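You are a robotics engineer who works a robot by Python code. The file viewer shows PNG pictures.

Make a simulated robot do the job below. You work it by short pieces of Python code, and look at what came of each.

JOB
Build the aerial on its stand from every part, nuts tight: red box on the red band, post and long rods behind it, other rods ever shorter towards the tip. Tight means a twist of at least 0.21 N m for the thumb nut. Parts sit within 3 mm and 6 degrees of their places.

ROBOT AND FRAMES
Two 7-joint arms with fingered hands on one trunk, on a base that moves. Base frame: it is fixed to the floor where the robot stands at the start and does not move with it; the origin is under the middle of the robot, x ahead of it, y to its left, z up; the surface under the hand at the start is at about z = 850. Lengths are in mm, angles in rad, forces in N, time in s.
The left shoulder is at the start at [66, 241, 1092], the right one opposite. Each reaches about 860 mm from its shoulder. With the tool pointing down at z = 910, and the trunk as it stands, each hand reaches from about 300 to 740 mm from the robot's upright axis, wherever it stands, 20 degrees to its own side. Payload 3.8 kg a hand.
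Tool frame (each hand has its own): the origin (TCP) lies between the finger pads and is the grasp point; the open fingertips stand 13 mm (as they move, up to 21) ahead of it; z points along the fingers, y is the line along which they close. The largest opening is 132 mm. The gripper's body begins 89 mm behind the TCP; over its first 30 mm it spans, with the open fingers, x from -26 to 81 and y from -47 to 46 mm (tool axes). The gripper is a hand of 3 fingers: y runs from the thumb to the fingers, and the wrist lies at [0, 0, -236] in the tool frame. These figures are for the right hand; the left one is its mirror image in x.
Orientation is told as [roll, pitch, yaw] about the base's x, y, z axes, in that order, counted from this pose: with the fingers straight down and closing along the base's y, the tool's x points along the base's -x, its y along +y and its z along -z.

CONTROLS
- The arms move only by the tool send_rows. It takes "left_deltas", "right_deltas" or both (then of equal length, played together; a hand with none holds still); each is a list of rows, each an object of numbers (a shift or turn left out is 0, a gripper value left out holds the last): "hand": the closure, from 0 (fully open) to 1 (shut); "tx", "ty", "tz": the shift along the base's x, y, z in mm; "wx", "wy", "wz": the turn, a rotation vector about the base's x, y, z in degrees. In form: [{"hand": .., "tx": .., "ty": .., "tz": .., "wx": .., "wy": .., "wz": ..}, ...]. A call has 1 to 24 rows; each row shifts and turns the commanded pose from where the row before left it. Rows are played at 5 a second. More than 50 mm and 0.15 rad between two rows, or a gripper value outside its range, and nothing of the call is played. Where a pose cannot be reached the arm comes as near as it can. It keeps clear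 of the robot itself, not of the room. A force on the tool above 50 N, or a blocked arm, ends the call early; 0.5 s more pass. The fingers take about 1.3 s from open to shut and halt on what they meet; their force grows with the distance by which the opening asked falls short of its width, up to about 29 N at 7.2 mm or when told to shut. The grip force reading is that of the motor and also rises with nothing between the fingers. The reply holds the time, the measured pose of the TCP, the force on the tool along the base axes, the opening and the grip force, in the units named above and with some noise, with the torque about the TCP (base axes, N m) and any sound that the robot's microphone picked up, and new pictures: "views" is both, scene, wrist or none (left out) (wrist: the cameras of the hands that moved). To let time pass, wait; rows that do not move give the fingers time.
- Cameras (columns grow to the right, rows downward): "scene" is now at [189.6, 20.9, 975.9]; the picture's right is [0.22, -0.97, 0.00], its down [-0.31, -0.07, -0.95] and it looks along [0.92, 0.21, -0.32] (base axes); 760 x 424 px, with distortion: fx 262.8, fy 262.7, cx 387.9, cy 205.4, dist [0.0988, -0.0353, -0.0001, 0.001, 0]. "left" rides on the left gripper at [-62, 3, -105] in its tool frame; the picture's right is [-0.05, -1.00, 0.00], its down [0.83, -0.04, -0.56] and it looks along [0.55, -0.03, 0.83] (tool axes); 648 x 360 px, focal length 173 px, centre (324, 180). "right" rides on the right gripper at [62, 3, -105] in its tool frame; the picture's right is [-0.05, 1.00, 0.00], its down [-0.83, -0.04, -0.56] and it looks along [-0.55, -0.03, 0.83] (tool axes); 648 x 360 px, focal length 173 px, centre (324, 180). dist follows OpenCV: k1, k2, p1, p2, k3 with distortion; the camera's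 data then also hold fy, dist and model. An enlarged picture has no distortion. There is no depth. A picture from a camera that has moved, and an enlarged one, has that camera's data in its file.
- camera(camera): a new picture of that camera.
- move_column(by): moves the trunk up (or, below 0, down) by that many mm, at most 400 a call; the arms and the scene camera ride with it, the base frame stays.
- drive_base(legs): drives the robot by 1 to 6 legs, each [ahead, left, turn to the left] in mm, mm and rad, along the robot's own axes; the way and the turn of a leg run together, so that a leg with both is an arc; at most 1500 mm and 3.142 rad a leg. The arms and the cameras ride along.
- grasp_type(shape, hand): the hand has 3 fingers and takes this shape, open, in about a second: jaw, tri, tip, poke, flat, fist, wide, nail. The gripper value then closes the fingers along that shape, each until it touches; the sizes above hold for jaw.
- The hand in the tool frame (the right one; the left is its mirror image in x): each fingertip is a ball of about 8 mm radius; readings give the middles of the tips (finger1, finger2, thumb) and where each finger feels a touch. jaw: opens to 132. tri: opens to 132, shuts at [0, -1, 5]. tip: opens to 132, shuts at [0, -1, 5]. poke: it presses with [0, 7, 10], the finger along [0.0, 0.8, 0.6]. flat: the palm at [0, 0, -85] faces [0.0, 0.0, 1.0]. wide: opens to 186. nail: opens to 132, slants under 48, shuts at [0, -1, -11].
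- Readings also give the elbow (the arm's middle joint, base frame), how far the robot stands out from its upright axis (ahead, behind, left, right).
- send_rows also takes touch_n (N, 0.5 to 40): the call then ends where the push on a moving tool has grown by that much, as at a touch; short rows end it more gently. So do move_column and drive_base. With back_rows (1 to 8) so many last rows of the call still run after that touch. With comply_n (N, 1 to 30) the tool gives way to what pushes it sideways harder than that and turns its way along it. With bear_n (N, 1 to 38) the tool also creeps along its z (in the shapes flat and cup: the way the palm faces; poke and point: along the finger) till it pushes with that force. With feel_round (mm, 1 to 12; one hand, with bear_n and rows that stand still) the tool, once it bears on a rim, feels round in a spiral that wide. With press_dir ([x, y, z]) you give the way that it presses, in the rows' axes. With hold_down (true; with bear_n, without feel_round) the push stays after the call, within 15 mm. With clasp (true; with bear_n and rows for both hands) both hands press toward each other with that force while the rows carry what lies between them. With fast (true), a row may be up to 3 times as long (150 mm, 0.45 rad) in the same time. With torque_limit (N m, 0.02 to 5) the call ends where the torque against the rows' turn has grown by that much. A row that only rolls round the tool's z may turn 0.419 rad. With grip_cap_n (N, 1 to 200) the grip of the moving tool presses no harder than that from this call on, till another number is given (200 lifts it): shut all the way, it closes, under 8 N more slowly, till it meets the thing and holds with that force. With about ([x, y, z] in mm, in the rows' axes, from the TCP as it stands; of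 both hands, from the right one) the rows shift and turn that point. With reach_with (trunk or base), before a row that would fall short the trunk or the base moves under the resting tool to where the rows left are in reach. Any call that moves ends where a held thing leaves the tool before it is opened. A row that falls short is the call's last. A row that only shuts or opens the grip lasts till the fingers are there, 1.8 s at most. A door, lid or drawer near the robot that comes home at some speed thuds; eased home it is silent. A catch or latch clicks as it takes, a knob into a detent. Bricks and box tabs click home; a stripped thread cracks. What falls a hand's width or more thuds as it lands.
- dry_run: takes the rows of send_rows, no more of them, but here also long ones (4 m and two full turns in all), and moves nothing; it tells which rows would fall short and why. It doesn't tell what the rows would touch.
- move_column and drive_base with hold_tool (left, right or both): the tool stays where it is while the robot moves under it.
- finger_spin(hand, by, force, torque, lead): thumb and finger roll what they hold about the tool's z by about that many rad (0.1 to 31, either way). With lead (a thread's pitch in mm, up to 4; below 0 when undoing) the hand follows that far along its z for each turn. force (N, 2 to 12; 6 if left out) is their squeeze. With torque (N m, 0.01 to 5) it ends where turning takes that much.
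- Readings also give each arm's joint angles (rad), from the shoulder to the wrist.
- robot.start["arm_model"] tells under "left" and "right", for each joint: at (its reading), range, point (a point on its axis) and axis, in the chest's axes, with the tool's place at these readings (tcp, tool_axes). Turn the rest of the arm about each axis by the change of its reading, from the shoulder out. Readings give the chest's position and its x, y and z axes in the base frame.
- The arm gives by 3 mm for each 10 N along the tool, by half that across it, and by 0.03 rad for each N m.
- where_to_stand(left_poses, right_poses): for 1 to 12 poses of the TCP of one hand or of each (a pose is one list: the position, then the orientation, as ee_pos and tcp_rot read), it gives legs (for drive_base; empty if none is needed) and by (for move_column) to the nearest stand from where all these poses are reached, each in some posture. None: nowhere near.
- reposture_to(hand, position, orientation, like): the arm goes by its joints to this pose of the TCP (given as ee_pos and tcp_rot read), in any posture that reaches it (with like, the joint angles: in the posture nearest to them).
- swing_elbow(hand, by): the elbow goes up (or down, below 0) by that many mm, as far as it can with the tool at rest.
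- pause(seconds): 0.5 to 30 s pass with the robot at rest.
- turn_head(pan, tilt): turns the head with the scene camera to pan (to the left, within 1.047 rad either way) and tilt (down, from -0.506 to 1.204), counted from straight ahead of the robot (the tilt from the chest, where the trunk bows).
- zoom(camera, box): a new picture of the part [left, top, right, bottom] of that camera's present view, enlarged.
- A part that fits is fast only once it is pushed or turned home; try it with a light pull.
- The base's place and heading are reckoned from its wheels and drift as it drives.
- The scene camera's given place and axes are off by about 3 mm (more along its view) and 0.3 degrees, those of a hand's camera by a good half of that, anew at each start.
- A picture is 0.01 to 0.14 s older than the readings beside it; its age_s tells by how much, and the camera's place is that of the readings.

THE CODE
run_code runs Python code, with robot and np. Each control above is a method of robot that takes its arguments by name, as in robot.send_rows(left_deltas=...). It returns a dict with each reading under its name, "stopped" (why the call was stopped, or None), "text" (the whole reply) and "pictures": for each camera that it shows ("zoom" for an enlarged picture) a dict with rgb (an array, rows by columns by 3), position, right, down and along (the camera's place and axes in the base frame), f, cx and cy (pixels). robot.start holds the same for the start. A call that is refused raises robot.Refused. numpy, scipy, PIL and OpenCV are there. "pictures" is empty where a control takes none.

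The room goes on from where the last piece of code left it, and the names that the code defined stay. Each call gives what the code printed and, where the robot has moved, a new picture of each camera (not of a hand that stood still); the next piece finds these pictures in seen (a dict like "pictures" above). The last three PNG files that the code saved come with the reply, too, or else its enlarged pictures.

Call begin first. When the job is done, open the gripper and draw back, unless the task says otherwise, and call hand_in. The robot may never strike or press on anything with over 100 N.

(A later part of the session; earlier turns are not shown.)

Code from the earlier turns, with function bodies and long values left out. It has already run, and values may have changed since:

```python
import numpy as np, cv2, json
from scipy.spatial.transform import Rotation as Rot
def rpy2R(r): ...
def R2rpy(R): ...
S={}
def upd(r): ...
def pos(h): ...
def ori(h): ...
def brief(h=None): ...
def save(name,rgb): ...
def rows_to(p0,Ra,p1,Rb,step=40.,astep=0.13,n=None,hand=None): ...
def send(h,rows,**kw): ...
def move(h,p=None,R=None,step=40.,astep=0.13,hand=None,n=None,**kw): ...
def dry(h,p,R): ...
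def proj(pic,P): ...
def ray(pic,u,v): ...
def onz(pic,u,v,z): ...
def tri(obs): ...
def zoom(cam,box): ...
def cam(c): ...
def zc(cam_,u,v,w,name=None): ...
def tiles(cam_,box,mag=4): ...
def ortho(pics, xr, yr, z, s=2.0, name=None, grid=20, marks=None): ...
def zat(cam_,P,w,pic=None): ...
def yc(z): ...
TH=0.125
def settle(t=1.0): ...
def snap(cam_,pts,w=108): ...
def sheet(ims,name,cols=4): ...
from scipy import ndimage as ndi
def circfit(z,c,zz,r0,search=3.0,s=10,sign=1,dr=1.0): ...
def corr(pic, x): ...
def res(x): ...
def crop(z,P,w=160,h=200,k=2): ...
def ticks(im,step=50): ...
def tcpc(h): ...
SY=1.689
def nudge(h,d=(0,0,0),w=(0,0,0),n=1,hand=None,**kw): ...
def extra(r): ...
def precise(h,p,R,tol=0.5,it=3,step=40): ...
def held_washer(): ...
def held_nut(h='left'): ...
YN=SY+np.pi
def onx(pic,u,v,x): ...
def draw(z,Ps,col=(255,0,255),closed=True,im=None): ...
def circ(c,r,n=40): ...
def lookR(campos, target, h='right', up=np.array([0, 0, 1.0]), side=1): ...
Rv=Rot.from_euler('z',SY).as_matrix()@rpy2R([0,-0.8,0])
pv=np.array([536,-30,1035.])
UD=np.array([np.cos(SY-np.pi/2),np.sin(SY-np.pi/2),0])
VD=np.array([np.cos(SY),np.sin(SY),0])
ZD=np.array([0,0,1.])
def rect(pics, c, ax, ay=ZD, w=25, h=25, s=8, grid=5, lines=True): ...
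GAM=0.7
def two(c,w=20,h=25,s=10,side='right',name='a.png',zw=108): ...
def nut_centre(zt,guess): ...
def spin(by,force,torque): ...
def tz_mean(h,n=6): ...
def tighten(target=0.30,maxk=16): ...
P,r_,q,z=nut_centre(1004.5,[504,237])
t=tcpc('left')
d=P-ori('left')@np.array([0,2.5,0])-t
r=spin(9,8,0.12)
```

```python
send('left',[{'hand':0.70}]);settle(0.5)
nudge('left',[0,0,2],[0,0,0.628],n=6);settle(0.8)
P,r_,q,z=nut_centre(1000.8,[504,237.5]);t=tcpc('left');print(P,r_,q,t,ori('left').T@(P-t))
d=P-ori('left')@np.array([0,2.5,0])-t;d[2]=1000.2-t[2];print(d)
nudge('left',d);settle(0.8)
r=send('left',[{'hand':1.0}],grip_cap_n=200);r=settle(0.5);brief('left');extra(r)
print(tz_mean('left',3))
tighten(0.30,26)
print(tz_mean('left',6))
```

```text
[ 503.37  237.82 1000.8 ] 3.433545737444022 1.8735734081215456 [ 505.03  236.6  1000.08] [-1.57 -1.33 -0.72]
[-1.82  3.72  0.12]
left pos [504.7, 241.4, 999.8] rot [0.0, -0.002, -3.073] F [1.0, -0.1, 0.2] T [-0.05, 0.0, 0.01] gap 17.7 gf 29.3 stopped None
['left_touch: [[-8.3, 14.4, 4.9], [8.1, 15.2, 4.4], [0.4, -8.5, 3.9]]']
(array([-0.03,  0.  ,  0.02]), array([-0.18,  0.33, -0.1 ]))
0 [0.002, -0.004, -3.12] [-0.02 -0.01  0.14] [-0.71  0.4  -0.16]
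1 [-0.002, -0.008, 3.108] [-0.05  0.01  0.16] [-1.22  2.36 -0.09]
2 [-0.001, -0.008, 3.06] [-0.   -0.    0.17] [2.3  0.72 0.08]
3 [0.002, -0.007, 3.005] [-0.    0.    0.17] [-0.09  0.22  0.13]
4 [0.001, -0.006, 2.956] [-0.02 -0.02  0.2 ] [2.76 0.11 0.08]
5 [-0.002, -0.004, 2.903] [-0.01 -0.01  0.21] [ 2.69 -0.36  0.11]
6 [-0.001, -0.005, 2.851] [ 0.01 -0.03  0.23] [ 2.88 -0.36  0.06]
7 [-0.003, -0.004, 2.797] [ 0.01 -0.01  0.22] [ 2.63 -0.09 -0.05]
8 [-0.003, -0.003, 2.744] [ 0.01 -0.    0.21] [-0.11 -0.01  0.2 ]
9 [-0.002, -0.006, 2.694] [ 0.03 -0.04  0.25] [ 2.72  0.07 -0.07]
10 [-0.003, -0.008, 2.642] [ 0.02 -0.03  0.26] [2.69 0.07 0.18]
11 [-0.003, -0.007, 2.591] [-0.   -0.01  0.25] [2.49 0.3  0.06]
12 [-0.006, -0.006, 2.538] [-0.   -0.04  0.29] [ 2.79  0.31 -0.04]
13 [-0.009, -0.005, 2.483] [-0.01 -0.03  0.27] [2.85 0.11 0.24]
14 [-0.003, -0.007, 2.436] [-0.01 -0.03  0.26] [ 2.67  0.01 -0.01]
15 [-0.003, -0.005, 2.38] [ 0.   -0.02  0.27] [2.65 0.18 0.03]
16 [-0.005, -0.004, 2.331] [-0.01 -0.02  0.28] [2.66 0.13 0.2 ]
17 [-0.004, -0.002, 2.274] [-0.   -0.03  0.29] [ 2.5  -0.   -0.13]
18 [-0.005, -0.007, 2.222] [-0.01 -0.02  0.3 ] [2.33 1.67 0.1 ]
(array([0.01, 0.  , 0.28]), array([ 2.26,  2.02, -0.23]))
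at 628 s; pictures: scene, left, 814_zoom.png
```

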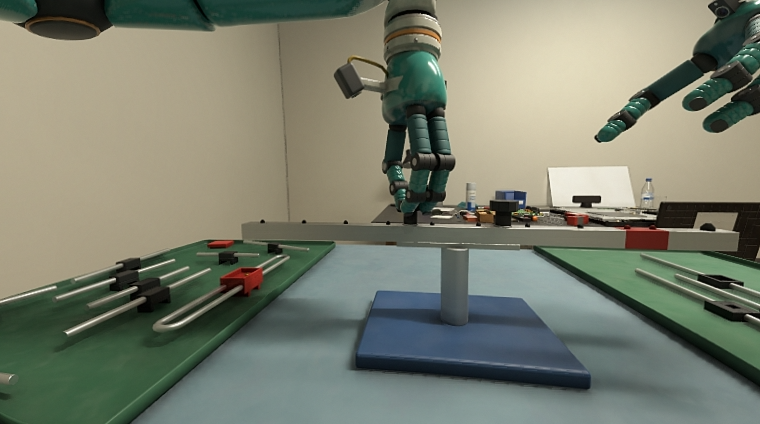

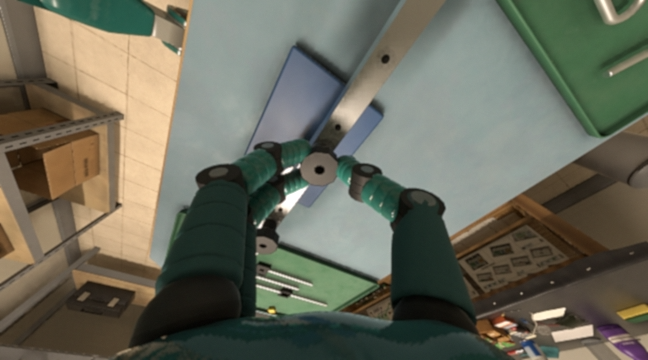

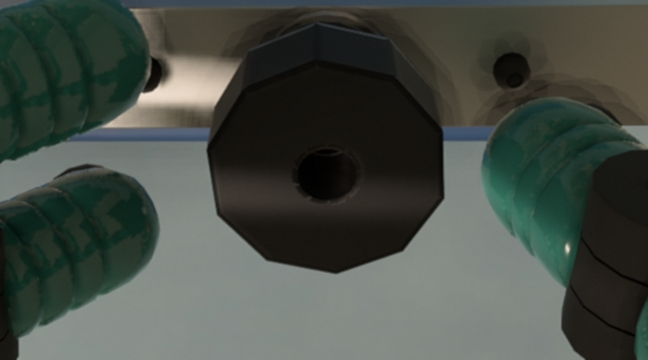

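```python
send('left',[{'hand':0.68}]);settle(0.5)
nudge('left',[0,0,40],n=3)
move('right',pv+[-10,-60,45],Rv,step=30)
precise('left',[516,141,1035],[0,0,np.pi+0.1],it=1,step=25)
P,r_,q,z=nut_centre(1000.8,[515.5,137.7]);t=tcpc('left');print(P,r_,q,t)
d=P-ori('left')@np.array([0,2.5,0])-t;d[2]=1000.2-t[2];print(d)
nudge('left',[d[0],d[1],0]);nudge('left',[0,0,d[2]],n=6,touch_n=3);settle(0.8)
P,r_,q,z0=nut_centre(1000.8,[515.5,137.7]);t=tcpc('left');print(P,r_,q,t,ori('left').T@(P-t))
r=send('left',[{'hand':1.0}],grip_cap_n=200);r=settle(0.5);brief('left');extra(r)
print(tz_mean('left',3))
tighten(0.28,8)
print(tz_mean('left',6))
```

```text
[ 516.43  138.52 1000.8 ] 3.476400623042926 1.832353797834514 [ 515.86  140.98 1034.13]
[  0.31   0.03 -33.93]
[ 516.1   138.84 1000.8 ] 3.457902022877019 2.047434549396498 [515.56 141.08 999.63] [ 0.31  2.28 -1.16]
left pos [516.2, 139.7, 998.9] rot [0.002, -0.001, -3.04] F [-1.4, -0.3, 0.4] T [-0.04, 0.04, 0.06] gap 19.9 gf 28.5 stopped None
['left_touch: [[-8.0, 12.5, 4.3], [9.1, 12.8, 5.0], [1.2, -10.8, 4.0]]']
(array([-0.04, -0.  ,  0.06]), array([-1.03,  0.17,  0.08]))
0 [0.006, 0.002, -3.089] [-0.04 -0.02  0.21] [-0.84  0.42  0.01]
1 [0.001, -0.001, -3.137] [-0.06  0.01  0.28] [-1.26  0.36 -2.39]
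(array([-0.03,  0.01,  0.3 ]), array([-1.24, -0.03, -2.35]))
at 651 s; pictures: scene, right, left, 916_zoom.png, 922_zoom.png
```

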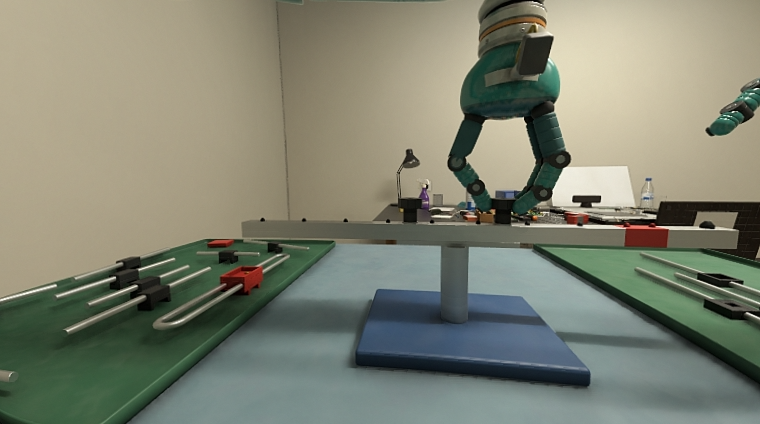

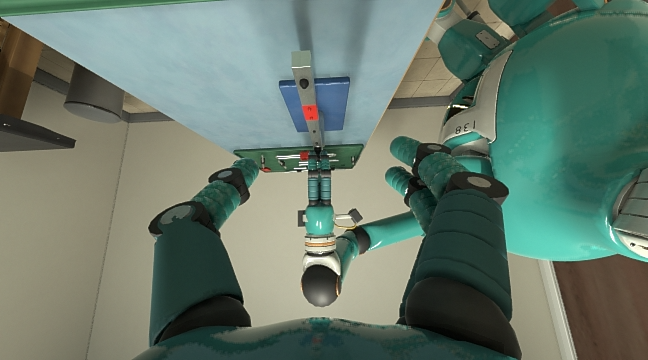

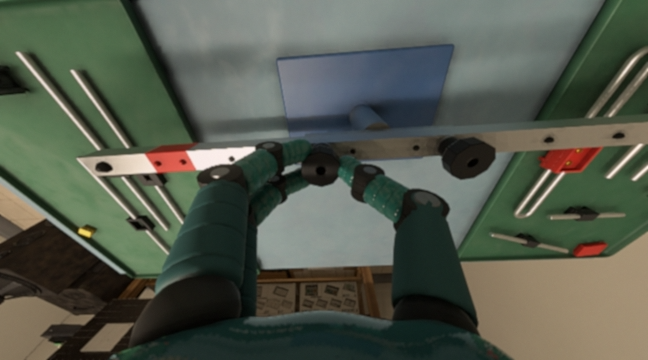

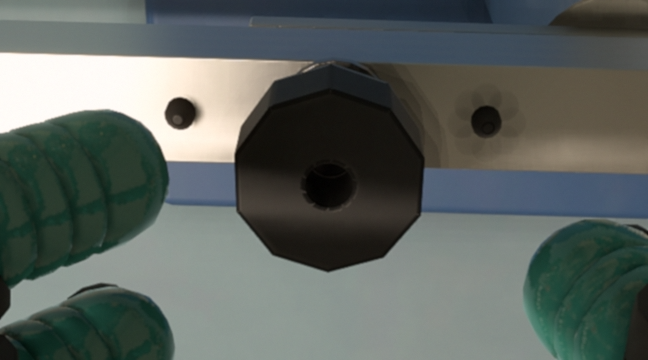

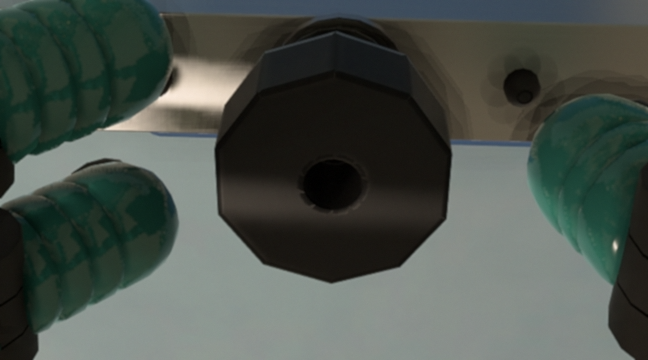

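```python
send('left',[{'hand':0.68}]);settle(0.5)
nudge('left',[0,0,60],n=4)
move('left',[550,500,1050],[0,0,np.pi+0.104],step=35)
upd(robot.grasp_type(shape='jaw',hand='left'))
send('left',[{'hand':0.55}])
precise('left',[560,505,1000],[0,0,np.pi+0.104],it=1,step=25)
upd(robot.turn_head(pan=0.7,tilt=0.3))
TT=tiles('left',[270,20,380,240],4)
def top(pics,c,yaw=0,w=50,h=50,s=5,grid=10):
    ay=np.array([np.cos(yaw),np.sin(yaw),0]);ax=np.array([np.sin(yaw),-np.cos(yaw),0])
    return rect(pics,c,ax,ay,w,h,s,grid)
b=snap('scene',[[547,494,870]],127)[0]
a=snap('left',[[547,494,884]])[0]
sheet([top(a,[547,494,884],0.104,35,35,7,5),ticks(crop(b,[547,494,870],245,245,2)['rgb'])],'a.png',2)
cb=crop(b,[547,494,870],245,245,2)
print(dry('left',[531,7,1000],[0,0,np.pi+TH])[:300])
```

```text
every row is in reach
left fingertips at the last pose, as now bent (base frame): [[522.0, -31.0, 994.0], [546.0, -28.0, 994.0], [525.0, 45.0, 995.0]]
at 665 s; pictures: scene, left, a.png
```

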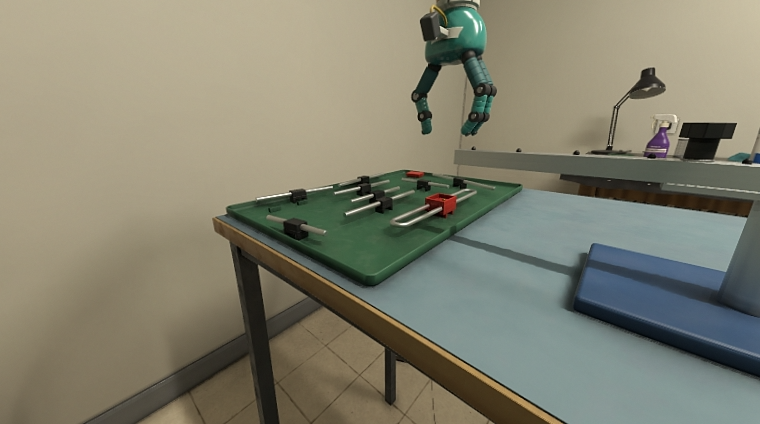

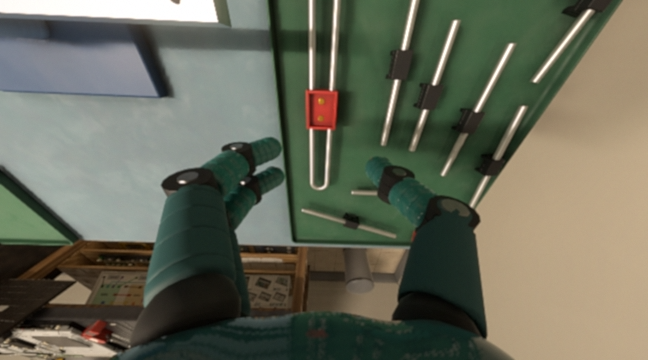

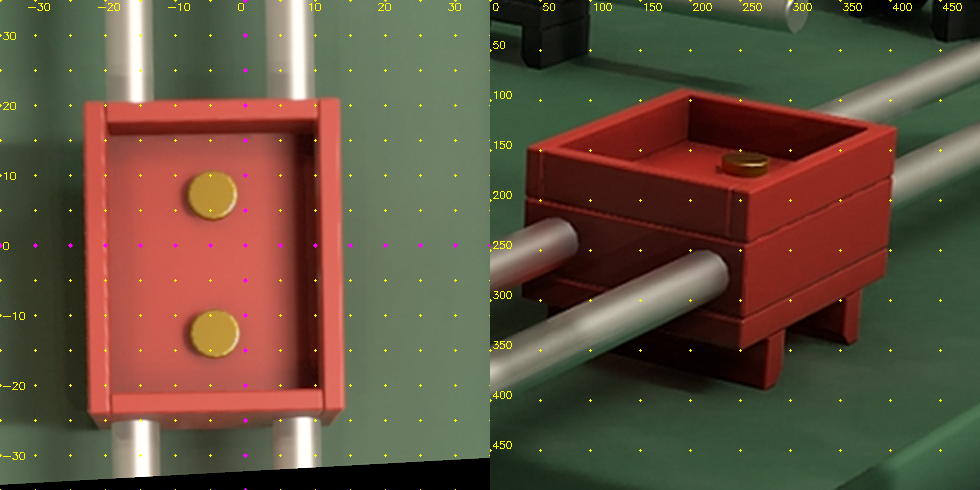

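```python
def topP(c,yaw,w,h,s,u,v):
    ay=np.array([np.cos(yaw),np.sin(yaw),0]);ax=np.array([np.sin(yaw),-np.cos(yaw),0])
    return np.array(c,float)+(u/s-w)*ax+(h-v/s)*ay
cs=[]
for (u,v),(u2,v2) in (((344,409),(256,193)),((88,412),(37,150)),((340,99),(406,127)),((85,102),(195,90))):
    P=topP([547,494,884],0.104,35,35,7,u,v);uv=proj(a,P)[0]
    Q,e=tri([(a,*uv),(cb,u2,v2)]);print(Q,e);cs.append(onz(a,*uv,885))
cs=np.array(cs);BX=cs.mean(0);print(BX)
def online(pic,u,v,xy):
    o,d=ray(pic,u,v);t=((np.array(xy)-o[:2])@d[:2])/(d[:2]@d[:2]);return o+d*t
Q=cs[0]
for v2,u2 in ((193,256),(243,255),(318,253),(349,252)): print(online(cb,u2,v2,Q[:2]))
print(online(cb,277,389,Q[:2]+np.array([8,1])))
save('a.png',top(TT,[BX[0],BX[1],873],0.104,25,130,4,10).transpose(1,0,2))
```

```text
[524.94 477.65 885.85] [0.0, 0.0]
[521.31 513.12 885.23] [0.79, 0.79]
[568.51 482.84 885.85] [0.08, 0.08]
[565.01 518.24 885.16] [0.64, 0.64]
[544.84 498.21 885.  ]
[524.98 477.68 885.83]
[525.15 477.43 878.86]
[525.37 477.12 868.28]
[525.44 477.   863.85]
[533.45 477.99 855.84]
at 665 s; pictures: a.png
```

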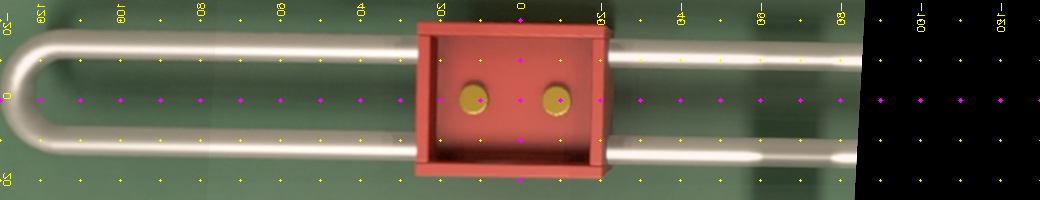

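```python
yw=np.pi+0.12
send('left',[{'hand':0.60}])
precise('left',[BX[0],BX[1],915],[0,0,yw],it=2,step=20)
t=tcpc('left');r=nudge('left',[0,0,880.5-t[2]],n=8,touch_n=3);settle(0.7);brief('left');print(tcpc('left'))
r=send('left',[{'hand':1.0}],grip_cap_n=200);r=settle(0.5);brief('left');extra(r)
nudge('left',[0,0,30],n=5);r=settle(0.7);brief('left');extra(r)
t=tcpc('left');a=snap('left',[t],160)[0]
save('a.png',top(a,t+[0,0,5],0.12,35,35,6,5))
```

```text
left pos [544.7, 498.5, 878.2] rot [0.009, 0.003, -3.018] F [0.0, -0.2, 0.1] T [-0.02, -0.01, -0.02] gap 50.8 gf 0.2 stopped None
[544.04 497.1  879.66]
left pos [544.7, 498.5, 878.0] rot [0.009, 0.003, -3.018] F [-0.2, 0.1, -0.6] T [0.0, 0.02, -0.03] gap 30.9 gf 29.1 stopped None
['left_touch: [[-12.0, 18.4, 5.0], [10.9, 18.2, 4.3], [0.8, -17.8, 3.5]]']
left pos [543.9, 498.2, 911.2] rot [0.009, 0.003, -3.018] F [0.3, -0.4, -0.2] T [0.0, 0.03, -0.03] gap 30.9 gf 29.1 stopped None
['left_touch: [[-11.7, 18.6, 5.0], [10.6, 17.5, 5.0], [0.5, -17.7, 3.9]]']
at 677 s; pictures: scene, left, a.png
```

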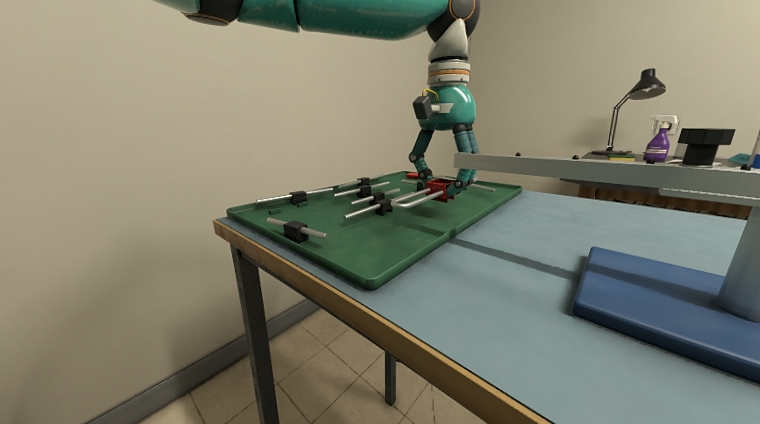

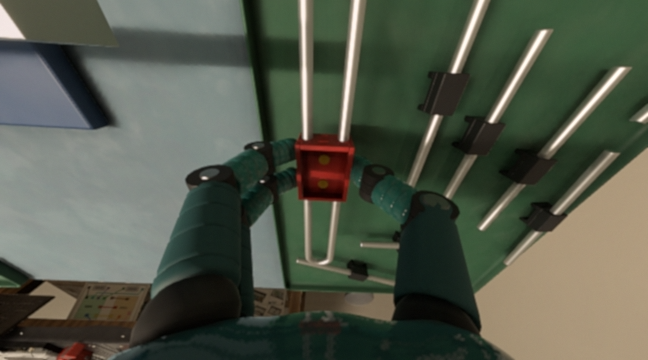

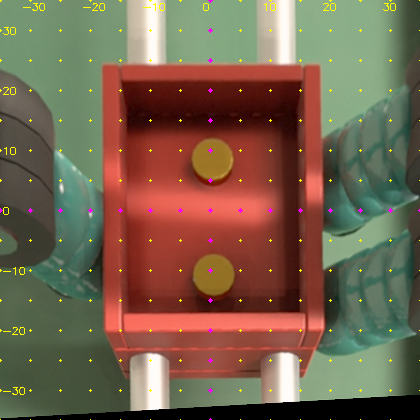

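```python
C0=np.array([509.7,188.,973.])
def B(s,z=973.,u=0.): return np.array([C0[0],C0[1],z])+s*VD+u*UD
move('right',B(-365,1040),Rv,step=30);move('right',B(-365,985),Rv,step=30)
YD=SY+np.pi/2
move('left',[545,505,1060],[0,0,YD],step=20)
move('left',B(-180.6,1060),[0,0,YD],step=25)
upd(robot.turn_head(pan=-0.55,tilt=0.1))
precise('left',B(-180.6,1008),[0,0,YD],it=1,step=15);brief('left');print(S['left_joint angles'])
two(B(-180.6,985),w=30,h=28,s=7)
```

```text
left pos [532.7, 7.3, 1008.8] rot [-0.001, -0.006, -3.023] F [-0.4, -0.3, -0.8] T [0.01, 0.0, 0.0] gap 30.8 gf 28.9 stopped None
[2.318, -0.225, -1.223, 0.201, 1.696, -1.723, -0.649]
at 691 s; pictures: scene, right, left, a.png
```

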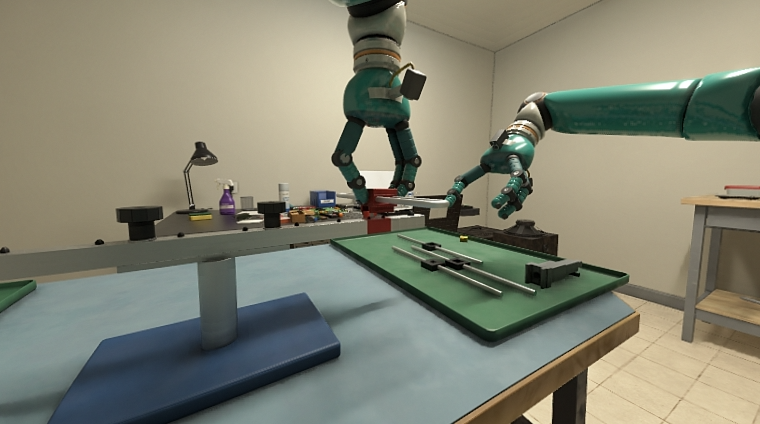

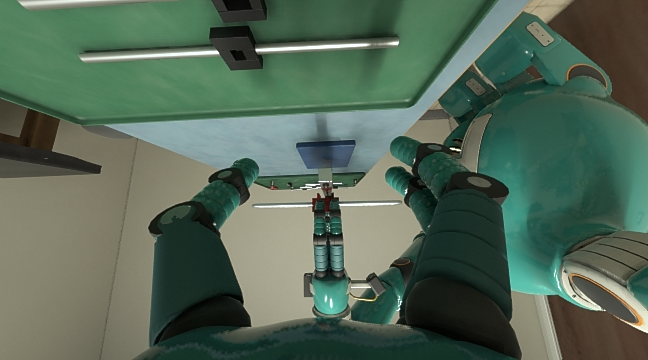

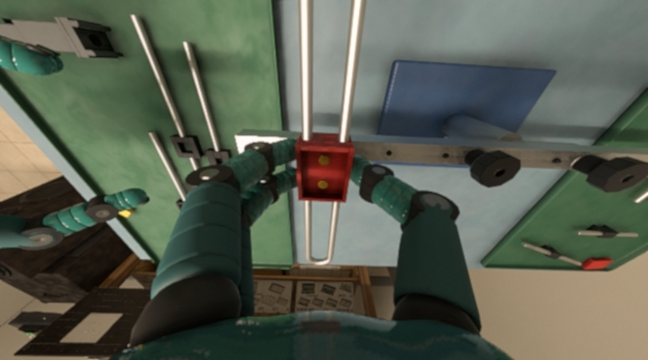

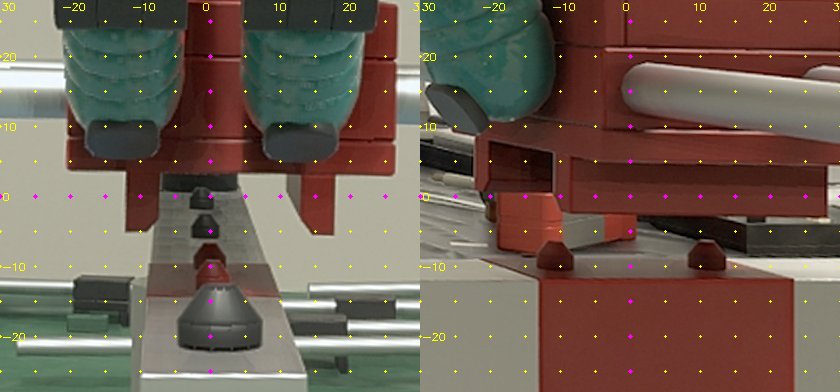

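```python
LAST={}
def two(c,w=20,h=25,s=10,side='right',name='a.png',zw=108,sw=127):
    c=np.array(c,float)
    a=snap(side,[c],zw)[0];b=snap('scene',[c],sw)[0]
    ax=UD if side=='right' else -UD
    LAST.update(c=c,w=w,h=h,s=s,a=a,b=b,ax=ax)
    sheet([rect(a,c,ax,w=w,h=h,s=s),rect(b,c,-VD,w=w,h=h,s=s)],name,2)
def bco(P): P=np.array(P)-C0; return np.array([P@UD,P@VD,P[2]])
def pl(x,y,sv):
    # left panel pixel -> boom coords (u,s,z) on plane s=sv
    L=LAST;P=L['c']+(x/L['s']-L['w'])*L['ax']+(L['h']-y/L['s'])*ZD;o=L['a']['position'];d=P-o
    return bco(o+d*((sv-bco(o)[1])/(d@VD)))
def pr(x,y,uv):
    L=LAST;x=x-2*L['w']*L['s'];P=L['c']-(x/L['s']-L['w'])*VD+(L['h']-y/L['s'])*ZD;o=L['b']['position'];d=P-o
    return bco(o+d*((uv-bco(o)[0])/(d@UD)))
LAST.update(c=B(-180.6,985),w=30,h=28,s=7,a=cam('right'),b=cam('scene'),ax=UD)
print('legs',pl(126,230,-199),pl(334,230,-199),'band',pl(146,295,-199),pl(281,295,-199),'end',pl(142,375,-258),pl(307,375,-258))
print('band',pr(539,279,-9),pr(794,279,-9),'pips',pr(555,255,0),pr(707,255,0),'leg',pr(570,214,-11.7),pr(828,217,-11.7))
TT=tiles('left',[220,110,648,200],4)
save('a.png',rect(TT,B(-110),-VD,UD,w=160,h=25,s=3,grid=10))
```

```text
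legs [ -11.53 -199.      9.18] [  16.37 -199.      9.18] band [  -8.85 -199.      0.46] [   9.26 -199.      0.46] end [  -8.34 -258.      0.3 ] [   9.21 -258.      0.3 ]
band [  -9.   -163.09    1.73] [  -9.   -198.44    1.73] pips [   0.   -169.89    3.57] [   0.   -191.6     3.57] leg [ -11.7  -165.99   11.14] [ -11.7  -201.44   10.73]
at 691 s; pictures: a.png
```

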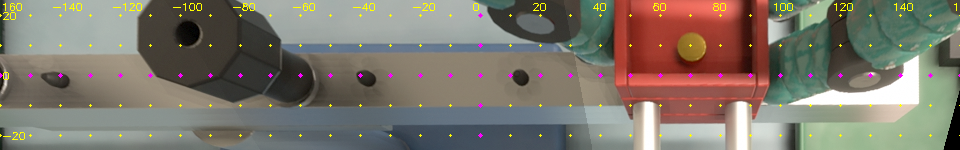

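```python
nudge('left',-2.2*UD+2.95*VD+[0,0,-7],n=3);settle(1)
two(B(-180.6,980),w=30,h=18,s=7)
```

```text
at 693 s; pictures: scene, left, a.png
```

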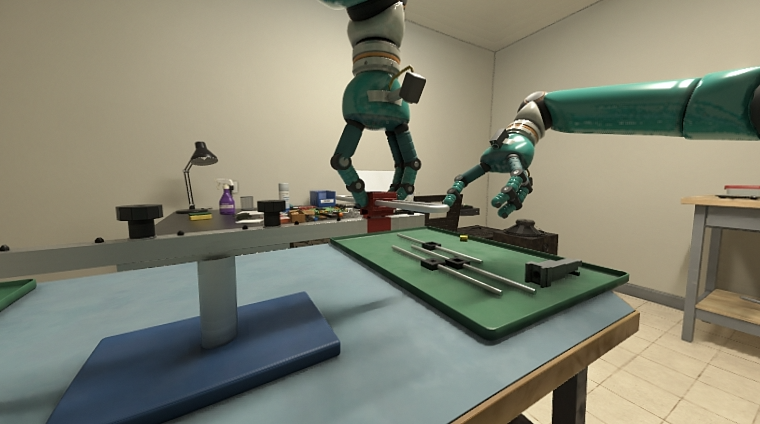

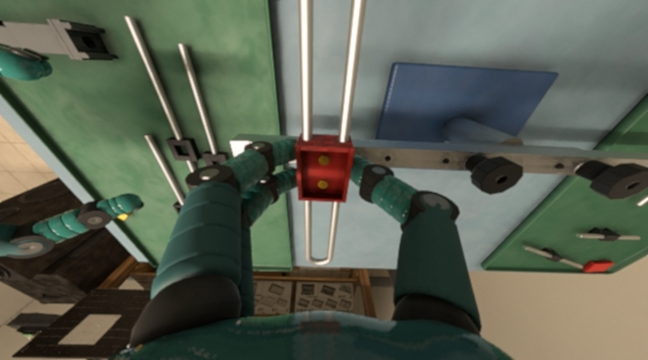

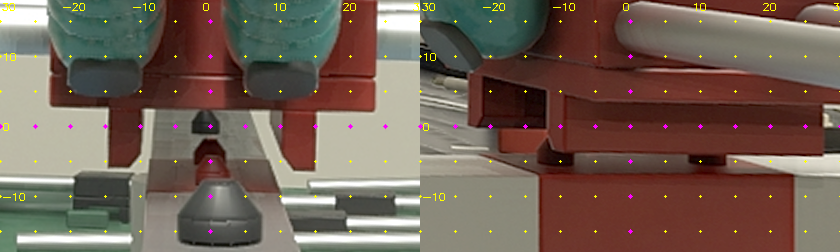

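```python
l1,l2=pl(109,165,-199),pl(315,168,-199);b1,b2=pl(146,191,-199),pl(281,191,-199)
du=((l1+l2)-(b1+b2))[0]/2
g1,g2=pr(566,152,-14+du),pr(824,155,-14+du);b1,b2=pr(539,173,-9),pr(794,175,-9);ds=((g1+g2)-(b1+b2))[1]/2
print(du,ds,g1,g2)
nudge('left',-du*UD-ds*VD)
r=nudge('left',[0,0,-12],n=16,touch_n=4);extra(r);r=settle(0.8);brief('left');print(S['left_mean force'],tcpc('left'))
two(B(-180.6,975),w=30,h=18,s=7)
```

```text
-0.20126702279892772 -0.9675649591822548 [ -14.2  -164.16    5.57] [ -14.2  -199.31    5.17]
['left_touch: [[-11.8, 17.8, 5.6], [11.5, 18.3, 5.1], [0.2, -17.9, 4.0]]']
left pos [529.6, 11.2, 990.9] rot [0.0, -0.004, -3.023] F [0.2, 0.4, 2.4] T [-0.06, -0.02, 0.01] gap 31.0 gf 29.0 stopped None
[-0.18, 0.05, 2.69] [529.04  10.65 990.35]
at 698 s; pictures: scene, left, a.png
```

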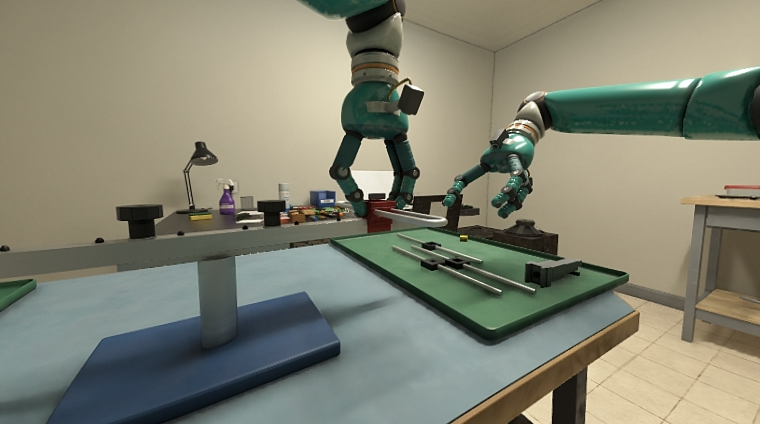

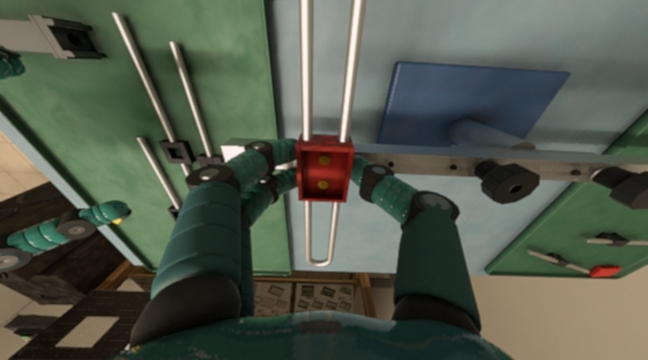

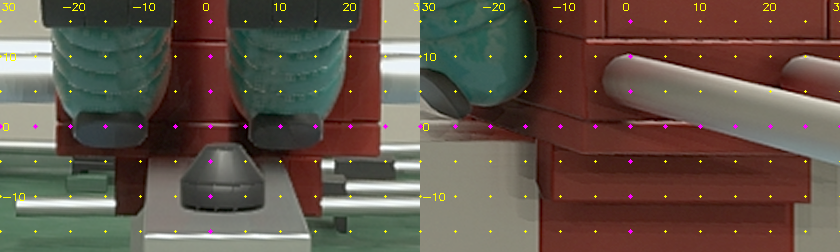

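```python
STD=('left_','right_','trunk','robot','stands','chest','head','time_s','left joints','right joints')
def odd(r):
    ls=[l for l in r['text'].split('\n') if not l.startswith(STD)]
    if ls: print('   >>',ls)
    return ls
def press(h,maxF=16,step=0.7,maxn=14,dirv=(0,0,-1.)):
    dirv=np.array(dirv,float)
    for k in range(maxn):
        r=nudge(h,dirv*step);l=odd(r)
        r=settle(0.5);l+=odd(r);F=np.array(S[h+'_mean force'])
        print(k,tcpc(h),F,S[h+'_ft_torque'])
        if any('click' in x for x in l): return True
        if -F@dirv>maxF: break
    return False
press('left',14)
two(B(-180.6,975),w=30,h=18,s=7)
```

```text
>> ['heard: snap']
0 [528.86  10.34 990.37] [-0.06 -0.37  4.32] [-0.05, -0.03, 0.0]
1 [529.07  10.27 990.39] [-0.1   0.13  6.46] [-0.1, -0.01, -0.05]
2 [528.99  10.06 990.18] [-0.2  -0.48  8.67] [-0.09, -0.02, 0.0]
3 [528.99  10.06 990.18] [-0.23 -0.65  8.18] [-0.05, -0.05, 0.0]
4 [528.99  10.06 990.18] [ 0.49 -0.17  8.09] [-0.06, 0.01, -0.02]
5 [528.81  11.51 990.36] [ 0.14 -1.78 10.27] [-0.12, -0.05, -0.01]
6 [528.68  11.62 990.37] [-0.18 -0.67 10.34] [-0.06, -0.01, 0.0]
7 [528.87  11.77 990.29] [ 0.44 -0.91 12.49] [-0.09, 0.0, -0.02]
8 [528.79  11.56 990.08] [ 0.68 -0.52 13.76] [-0.06, -0.07, -0.02]
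9 [528.78  11.42 990.07] [-1.63  0.42 14.06] [-0.03, -0.05, 0.0]
at 706 s; pictures: scene, a.png
```

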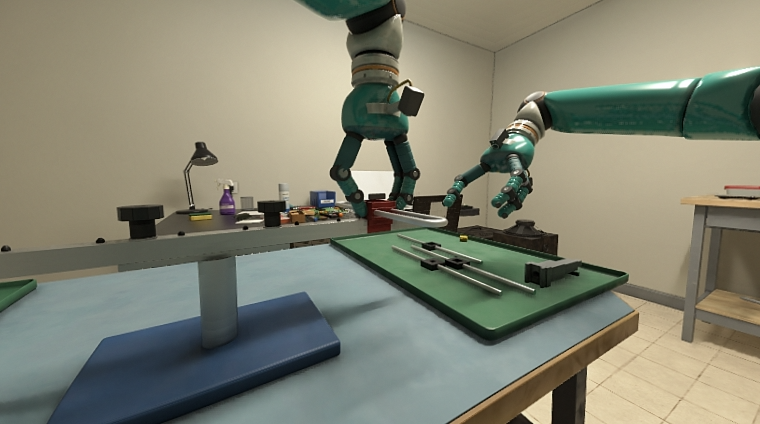

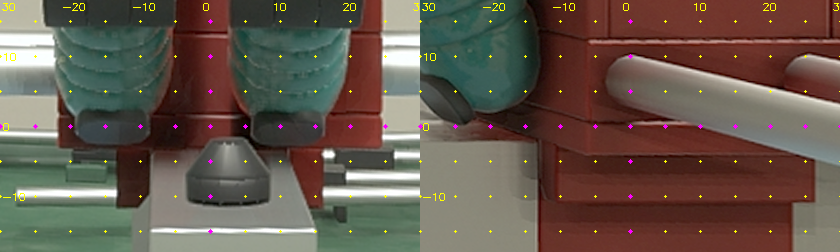

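```python
def pull(h,F0=1.5,step=0.5,maxn=10):
    for k in range(maxn):
        r=nudge(h,[0,0,step]);odd(r);r=settle(0.5);odd(r);F=np.array(S[h+'_mean force'])
        if F[2]<-F0: break
    print('pull',k,tcpc(h),F)
nudge('left',[0,0,5],n=3);settle(0.5);print(S['left_mean force'])
pull('left')
nudge('left',[0,0,-0.7])
r=send('left',[{'hand':0.6}]);odd(r);settle(0.5)
nudge('left',[0,0,50],n=4);settle(1)
two(B(-180.6,978),w=30,h=22,s=7)
```

```text
[-0.82, -1.34, 6.14]
pull 8 [529.23   9.94 990.58] [-1.24  1.46 -2.66]
at 720 s; pictures: scene, left, a.png
```

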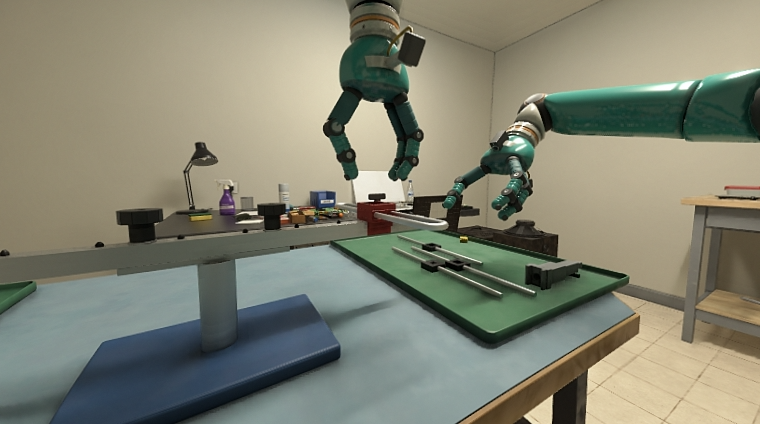

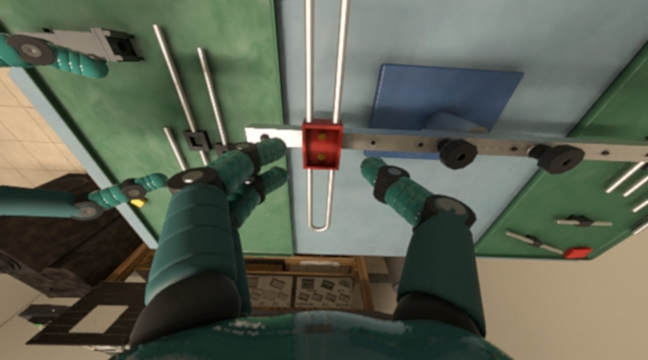

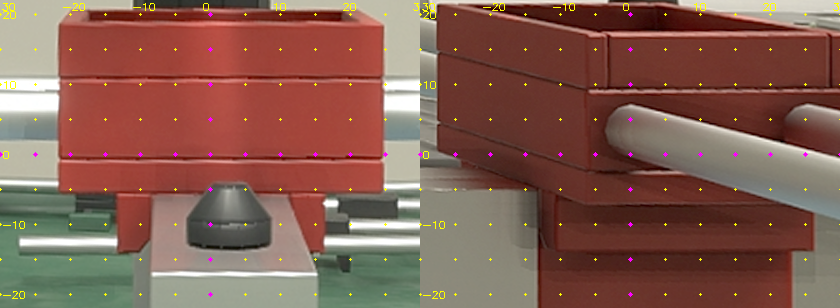

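```python
move('left',B(-100,1060),[0,0,YD],step=30)
move('left',[400,520,1060],[0,0,4.0],step=35)
Hc=np.array([326,577.]);yw=1.816+np.pi
move('left',[*Hc,1040],[0,0,yw],step=35)
send('left',[{'hand':0.62}])
precise('left',[*Hc,930],[0,0,yw],it=1,step=25)
upd(robot.turn_head(pan=1.0,tilt=0.4))
TT=tiles('left',[270,20,380,240],4)
b=snap('scene',[[*Hc,870]],127)[0];cb=crop(b,[*Hc,868],240,160,3)
a=snap('left',[[*Hc,880]])[0]
save('a.png',top(a,[*Hc,880],1.816,22,22,9,5));save('b.png',ticks(cb['rgb']))
save('c.png',rect(TT,[*Hc,874],np.array([np.cos(1.816),np.sin(1.816),0]),np.array([-np.sin(1.816),np.cos(1.816),0]),w=70,h=18,s=6,grid=10))
```

```text
at 732 s; pictures: scene, left, a.png, b.png, c.png
```

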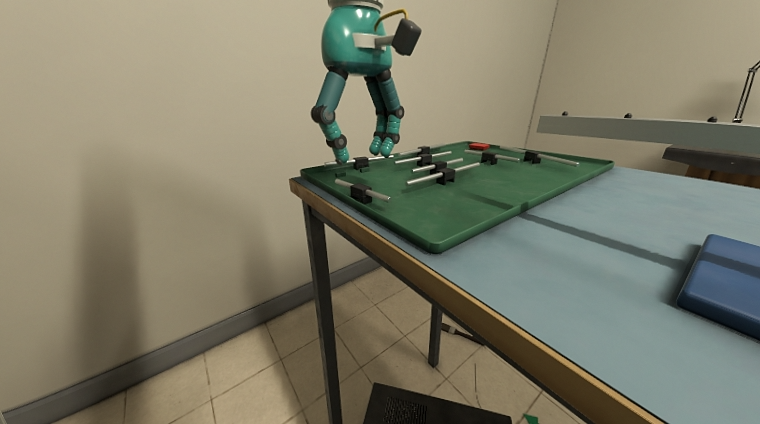

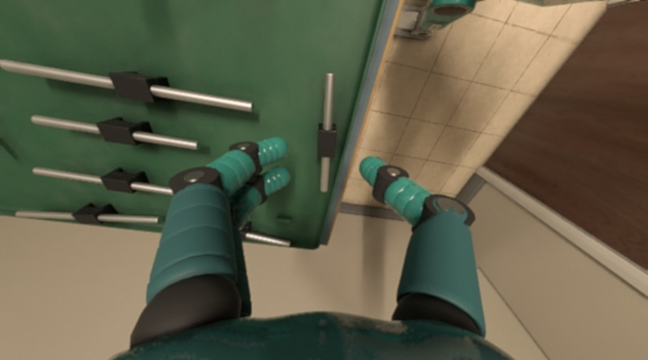

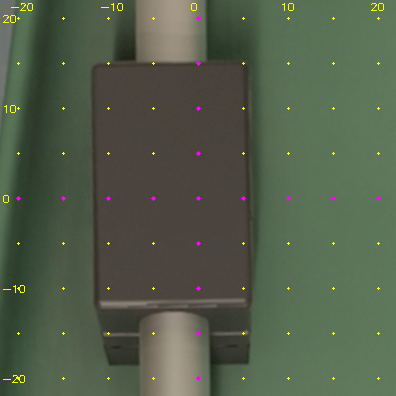

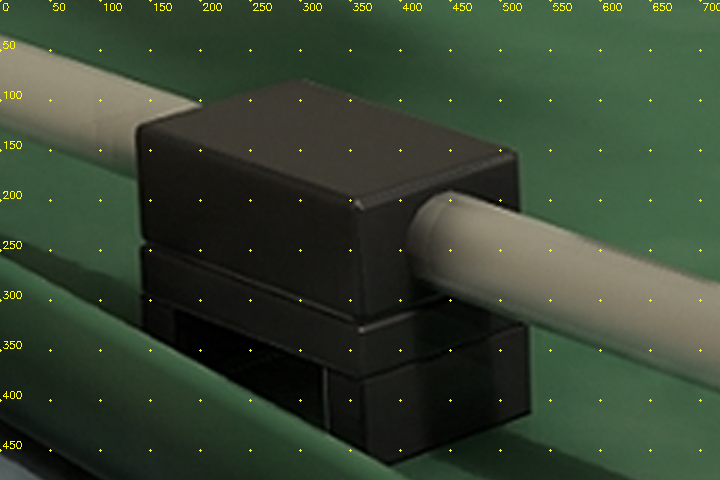

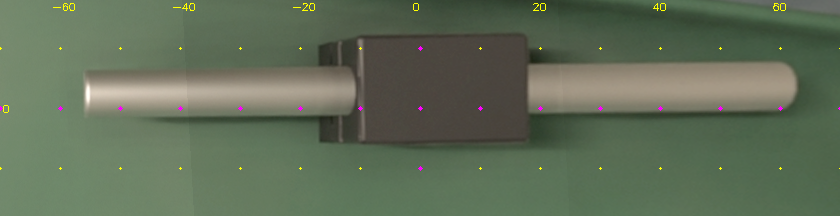

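```python
cs=[]
for (u,v),(u2,v2) in (((98,307),(359,204)),((251,302),(517,152)),((92,65),(137,127)),((249,62),(302,79))):
    P=topP([*Hc,880],1.816,22,22,9,u,v);uv=proj(a,P)[0]
    Q,e=tri([(a,*uv),(cb,u2,v2)]);print(Q,e);cs.append(Q)
for u2,v2 in ((359,204),(361,328),(362,378),(364,465)): print(online(cb,u2,v2,cs[0][:2]))
print(np.mean(cs,0))
def findrod(pics,c,yaw,z=873.5,L=115,s=4,name=None,hw=14):
    # returns centre from the clip's dark top and the rod's line
    ax=np.array([np.cos(yaw),np.sin(yaw),0]);ay=np.array([-np.sin(yaw),np.cos(yaw),0]);c=np.array([c[0],c[1],z])
    global GAM;g0=GAM;GAM=1
    im=rect(pics,c,ax,ay,w=L,h=hw+8,s=s,grid=0).astype(float)
    GAM=g0
    R_,G_,B_=[ndi.gaussian_filter(im[...,i],1) for i in range(3)]
    m=(R_>0.92*G_)&(G_>28)
    xs=(np.arange(im.shape[1])+.5)/s-L;ys=hw+8-(np.arange(im.shape[0])+.5)/s
    lab,n=ndi.label(ndi.binary_opening(m,iterations=2));k=lab[lab.shape[0]//2,lab.shape[1]//2]
    if k==0: k=np.bincount(lab[lab>0].ravel()).argmax()
    m=lab==k;wd=m.sum(0)/s
    ok=(wd>7)&(wd<9.3);ok=ndi.binary_erosion(ok,iterations=6)
    yc_=(m*ys[:,None]).sum(0)/np.maximum(m.sum(0),1)
    for it in range(3):
        pf=np.polyfit(xs[ok],yc_[ok],1);ok=ok&(np.abs(np.polyval(pf,xs)-yc_)<0.5*(3-it))
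    any_=wd>3;x0,x1=xs[any_][0],xs[any_][-1]
    big=wd>13;k0,k1=(xs[big][0],xs[big][-1]) if big.any() else (0,0)
    return dict(yaw=yaw+np.arctan(pf[0]),c=c,ax=ax,ay=ay,pf=pf,ends=(x0,x1),clip=(k0,k1),width=np.median(wd[ok]),im=im.astype(np.uint8),m=m)
fr=findrod(TT,Hc,1.816);print({k:v for k,v in fr.items() if k not in('im','m')})
```

```text
[318.32 562.97 877.03] [0.76, 0.76]
[334.8  567.91 876.74] [0.58, 0.58]
[311.25 589.14 877.09] [1.01, 1.01]
[328.25 593.99 876.79] [0.91, 0.91]
[318.97 562.65 876.79]
[318.77 562.75 866.64]
[318.7  562.78 862.48]
[318.6  562.83 855.16]
[323.15 578.5  876.91]
{'yaw': np.float64(1.8245494985675015), 'c': array([326. , 577. , 873.5]), 'ax': array([-0.24,  0.97,  0.  ]), 'ay': array([-0.97, -0.24,  0.  ]), 'pf': array([0.01, 3.19]), 'ends': (np.float64(-55.875), np.float64(63.125)), 'clip': (np.float64(-14.125), np.float64(18.375)), 'width': np.float64(8.25)}
at 732 s; pictures: none, as the robot has not moved
```

```python
ZR=871.5
fr=findrod(TT,Hc,1.816,ZR);x=np.mean(fr['ends']);Hc=(fr['c']+x*fr['ax']+np.polyval(fr['pf'],x)*fr['ay'])[:2];print(Hc,fr['yaw'],fr['ends'],fr['width'])
yw=fr['yaw']+np.pi
send('left',[{'hand':0.79}]);
precise('left',[*Hc,893],[0,0,yw],it=2,step=15)
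t=tcpc('left');r=nudge('left',[0,0,877-t[2]],n=8,touch_n=2);settle(0.7);brief('left');print(tcpc('left'))
r=send('left',[{'hand':1.0}],grip_cap_n=200);r=settle(0.5);brief('left');extra(r)
nudge('left',[0,0,30],n=5);r=settle(0.7);brief('left');extra(r)
t=tcpc('left');a=snap('left',[t],160)[0]
save('a.png',top(a,t+[0,0,-0.3],yw-np.pi,30,30,6,5))
```

```text
[321.75 580.45] 1.8246423255902628 (np.float64(-55.875), np.float64(64.625)) 8.25
STOPPED: stopped in row 8 (left hand): the force on the tool changed by as much as was asked; the commanded pose now lies on the row's line, as far along as the tool got
left pos [323.4, 580.9, 880.0] rot [-0.001, -0.001, -1.312] F [0.3, -0.3, 0.8] T [0.0, 0.01, 0.01] gap 27.6 gf 0.1 stopped None
[322.4  580.74 878.44]
left pos [319.8, 580.5, 877.9] rot [-0.008, 0.0, -1.315] F [-3.8, -1.1, 0.6] T [-0.01, 0.06, -0.03] gap 16.0 gf 29.6 stopped None
['left_touch: [[-11.2, 3.6, 4.8], [11.7, 5.4, 4.5], [-0.9, -14.9, 3.6]]']
left pos [322.5, 581.9, 908.8] rot [-0.004, 0.001, -1.315] F [-0.2, 0.1, 0.6] T [0.04, -0.02, 0.02] gap 15.8 gf 29.1 stopped None
['left_touch: [[-11.2, 4.6, 5.0], [12.0, 5.0, 5.0], [-0.4, -13.0, 2.8]]']
at 745 s; pictures: scene, left, a.png
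```

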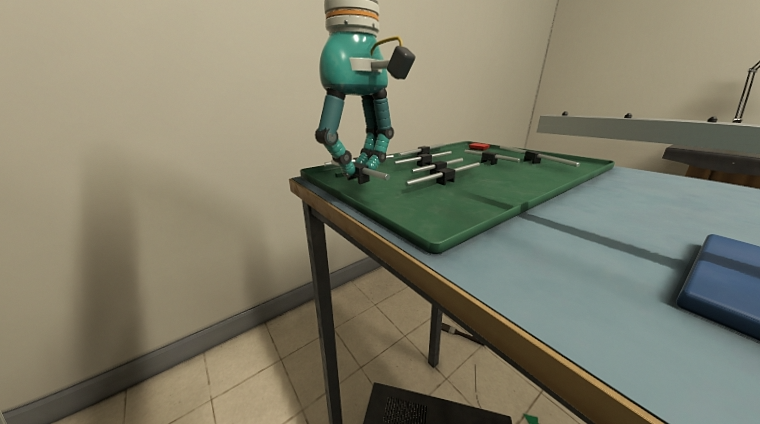

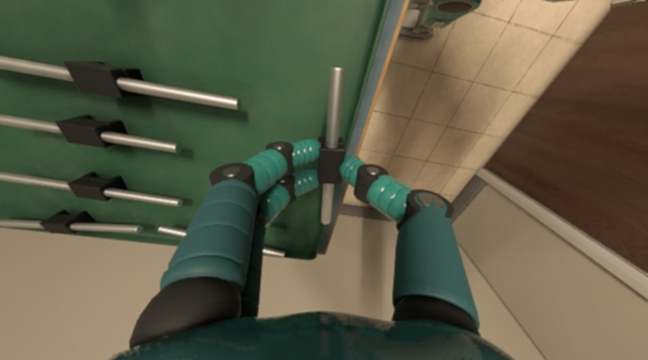

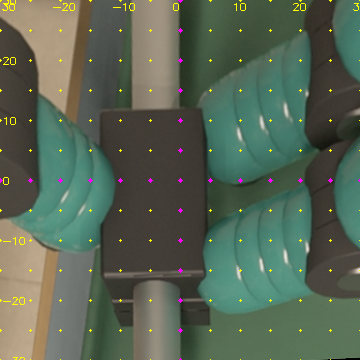

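```python
def measure_dir(h,cg,yawg,ztop,name=None,L=70):
    # cg: guess of the clip centre (xy); returns clip top centre and rod yaw
    p=cam(h);ax=np.array([np.cos(yawg),np.sin(yawg),0]);c=np.array([cg[0],cg[1],ztop])
    uv=proj(p,[c-L*ax,c+L*ax,c]);uv=np.clip(uv,[0,0],[648,360])
    TT=tiles(h,[uv[:,0].min()-35,uv[:,1].min()-8,uv[:,0].max()+35,uv[:,1].max()+8],5)
    fr=findrod(TT,cg,yawg,ztop-5,L=L)
    yaw=fr['yaw'];c1=fr['c']+fr['pf'][1]*fr['ay'];c1[2]=ztop
    ax=np.array([np.cos(yaw),np.sin(yaw),0]);ay=np.array([-np.sin(yaw),np.cos(yaw),0])
    sg=1 if (c1-p['position'])@ax>0 else -1
    global GAM;g0=GAM;GAM=1
    im=rect(TT,c1,ax*sg,ay*sg,w=30,h=16,s=8,grid=0).astype(float);GAM=g0
    R_,G_,B_=[ndi.gaussian_filter(im[...,i],1) for i in range(3)]
    dark=(R_>0.92*G_)&(R_<110)
    xs=(np.arange(im.shape[1])+.5)/8-30;ys=16-(np.arange(im.shape[0])+.5)/8
    band=(np.abs(ys)>5.5)&(np.abs(ys)<7.5)
    prof=dark[band].mean(0)>0.75
    lab,n=ndi.label(ndi.binary_closing(prof,iterations=3));k=np.bincount(lab[lab>0]).argmax()
    far=xs[lab==k][-1]
    cc=c1+sg*ax*(far-13.8)
    if name:
        o=rect(TT,cc,ax,ay,w=45,h=14,s=7,grid=0);o=np.ascontiguousarray(o)
        cv2.rectangle(o,(int((45-13.8)*7),int((14-8.8)*7)),(int((45+13.8)*7),int((14+8.8)*7)),(255,0,255),1)
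        cv2.line(o,(0,98),(630,98),(0,255,255),1);save(name,o)
    return cc,yaw,fr['width']
def inhand(h,off_guess,ztop_tool,name='a.png'):
    t=tcpc(h);R=ori(h);g=t+R@np.array([*off_guess,ztop_tool]);tx=R[:,0]
    cc,yaw,wd=measure_dir(h,g[:2],np.arctan2(tx[1],tx[0]),g[2],name)
    off=R.T@(cc-t);dy=(yaw-np.arctan2(tx[1],tx[0])+np.pi)%(2*np.pi)-np.pi
    print('in hand',off,'dyaw',round(dy,4),'width',wd);return off,dy
off,dy=inhand('left',[-1.5,-4.5],1.4)
def to_boom(s,off,dy,yaw0,zseat=14,step=30):
    # clip seat zseat above the boom top
    R=rpy2R([0,0,yaw0-dy]);tg=B(s,973+zseat+14)-R@off
    return tg,R
tg,R=to_boom(228.6,off,dy,YD,22)
move('left',[*pos('left')[:2],1040],step=25)
move('left',[420,520,1045],[0,0,4.0],step=30)
move('left',tg+[0,0,25],R,step=30)
upd(robot.turn_head(pan=0.6,tilt=0.1))
precise('left',tg,R,it=1,step=15);brief('left')
def views2(s,name='b.png',z=985,w=28,h=24,sc=7):
    c=B(s,z);b=snap('scene',[c],127)[0];a=snap('left',[B(s,980)],190)[0]
    LAST.update(c=c,w=w,h=h,s=sc,a=a,b=b,ax=UD)
    sheet([rect(a,B(s,973),-VD,UD,w=w,h=h,s=sc),rect(b,c,-VD,w=w,h=h,s=sc)],name,2)
views2(228.6,z=992)
```

```text
in hand [-17.74  -4.82   1.39] dyaw 0.0058 width 7.75
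left pos [502.1, 413.5, 1010.8] rot [0.002, -0.003, -3.026] F [-0.5, -0.1, -0.2] T [-0.02, -0.06, 0.02] gap 15.9 gf 28.6 stopped None
at 754 s; pictures: scene, left, a.png, b.png
```

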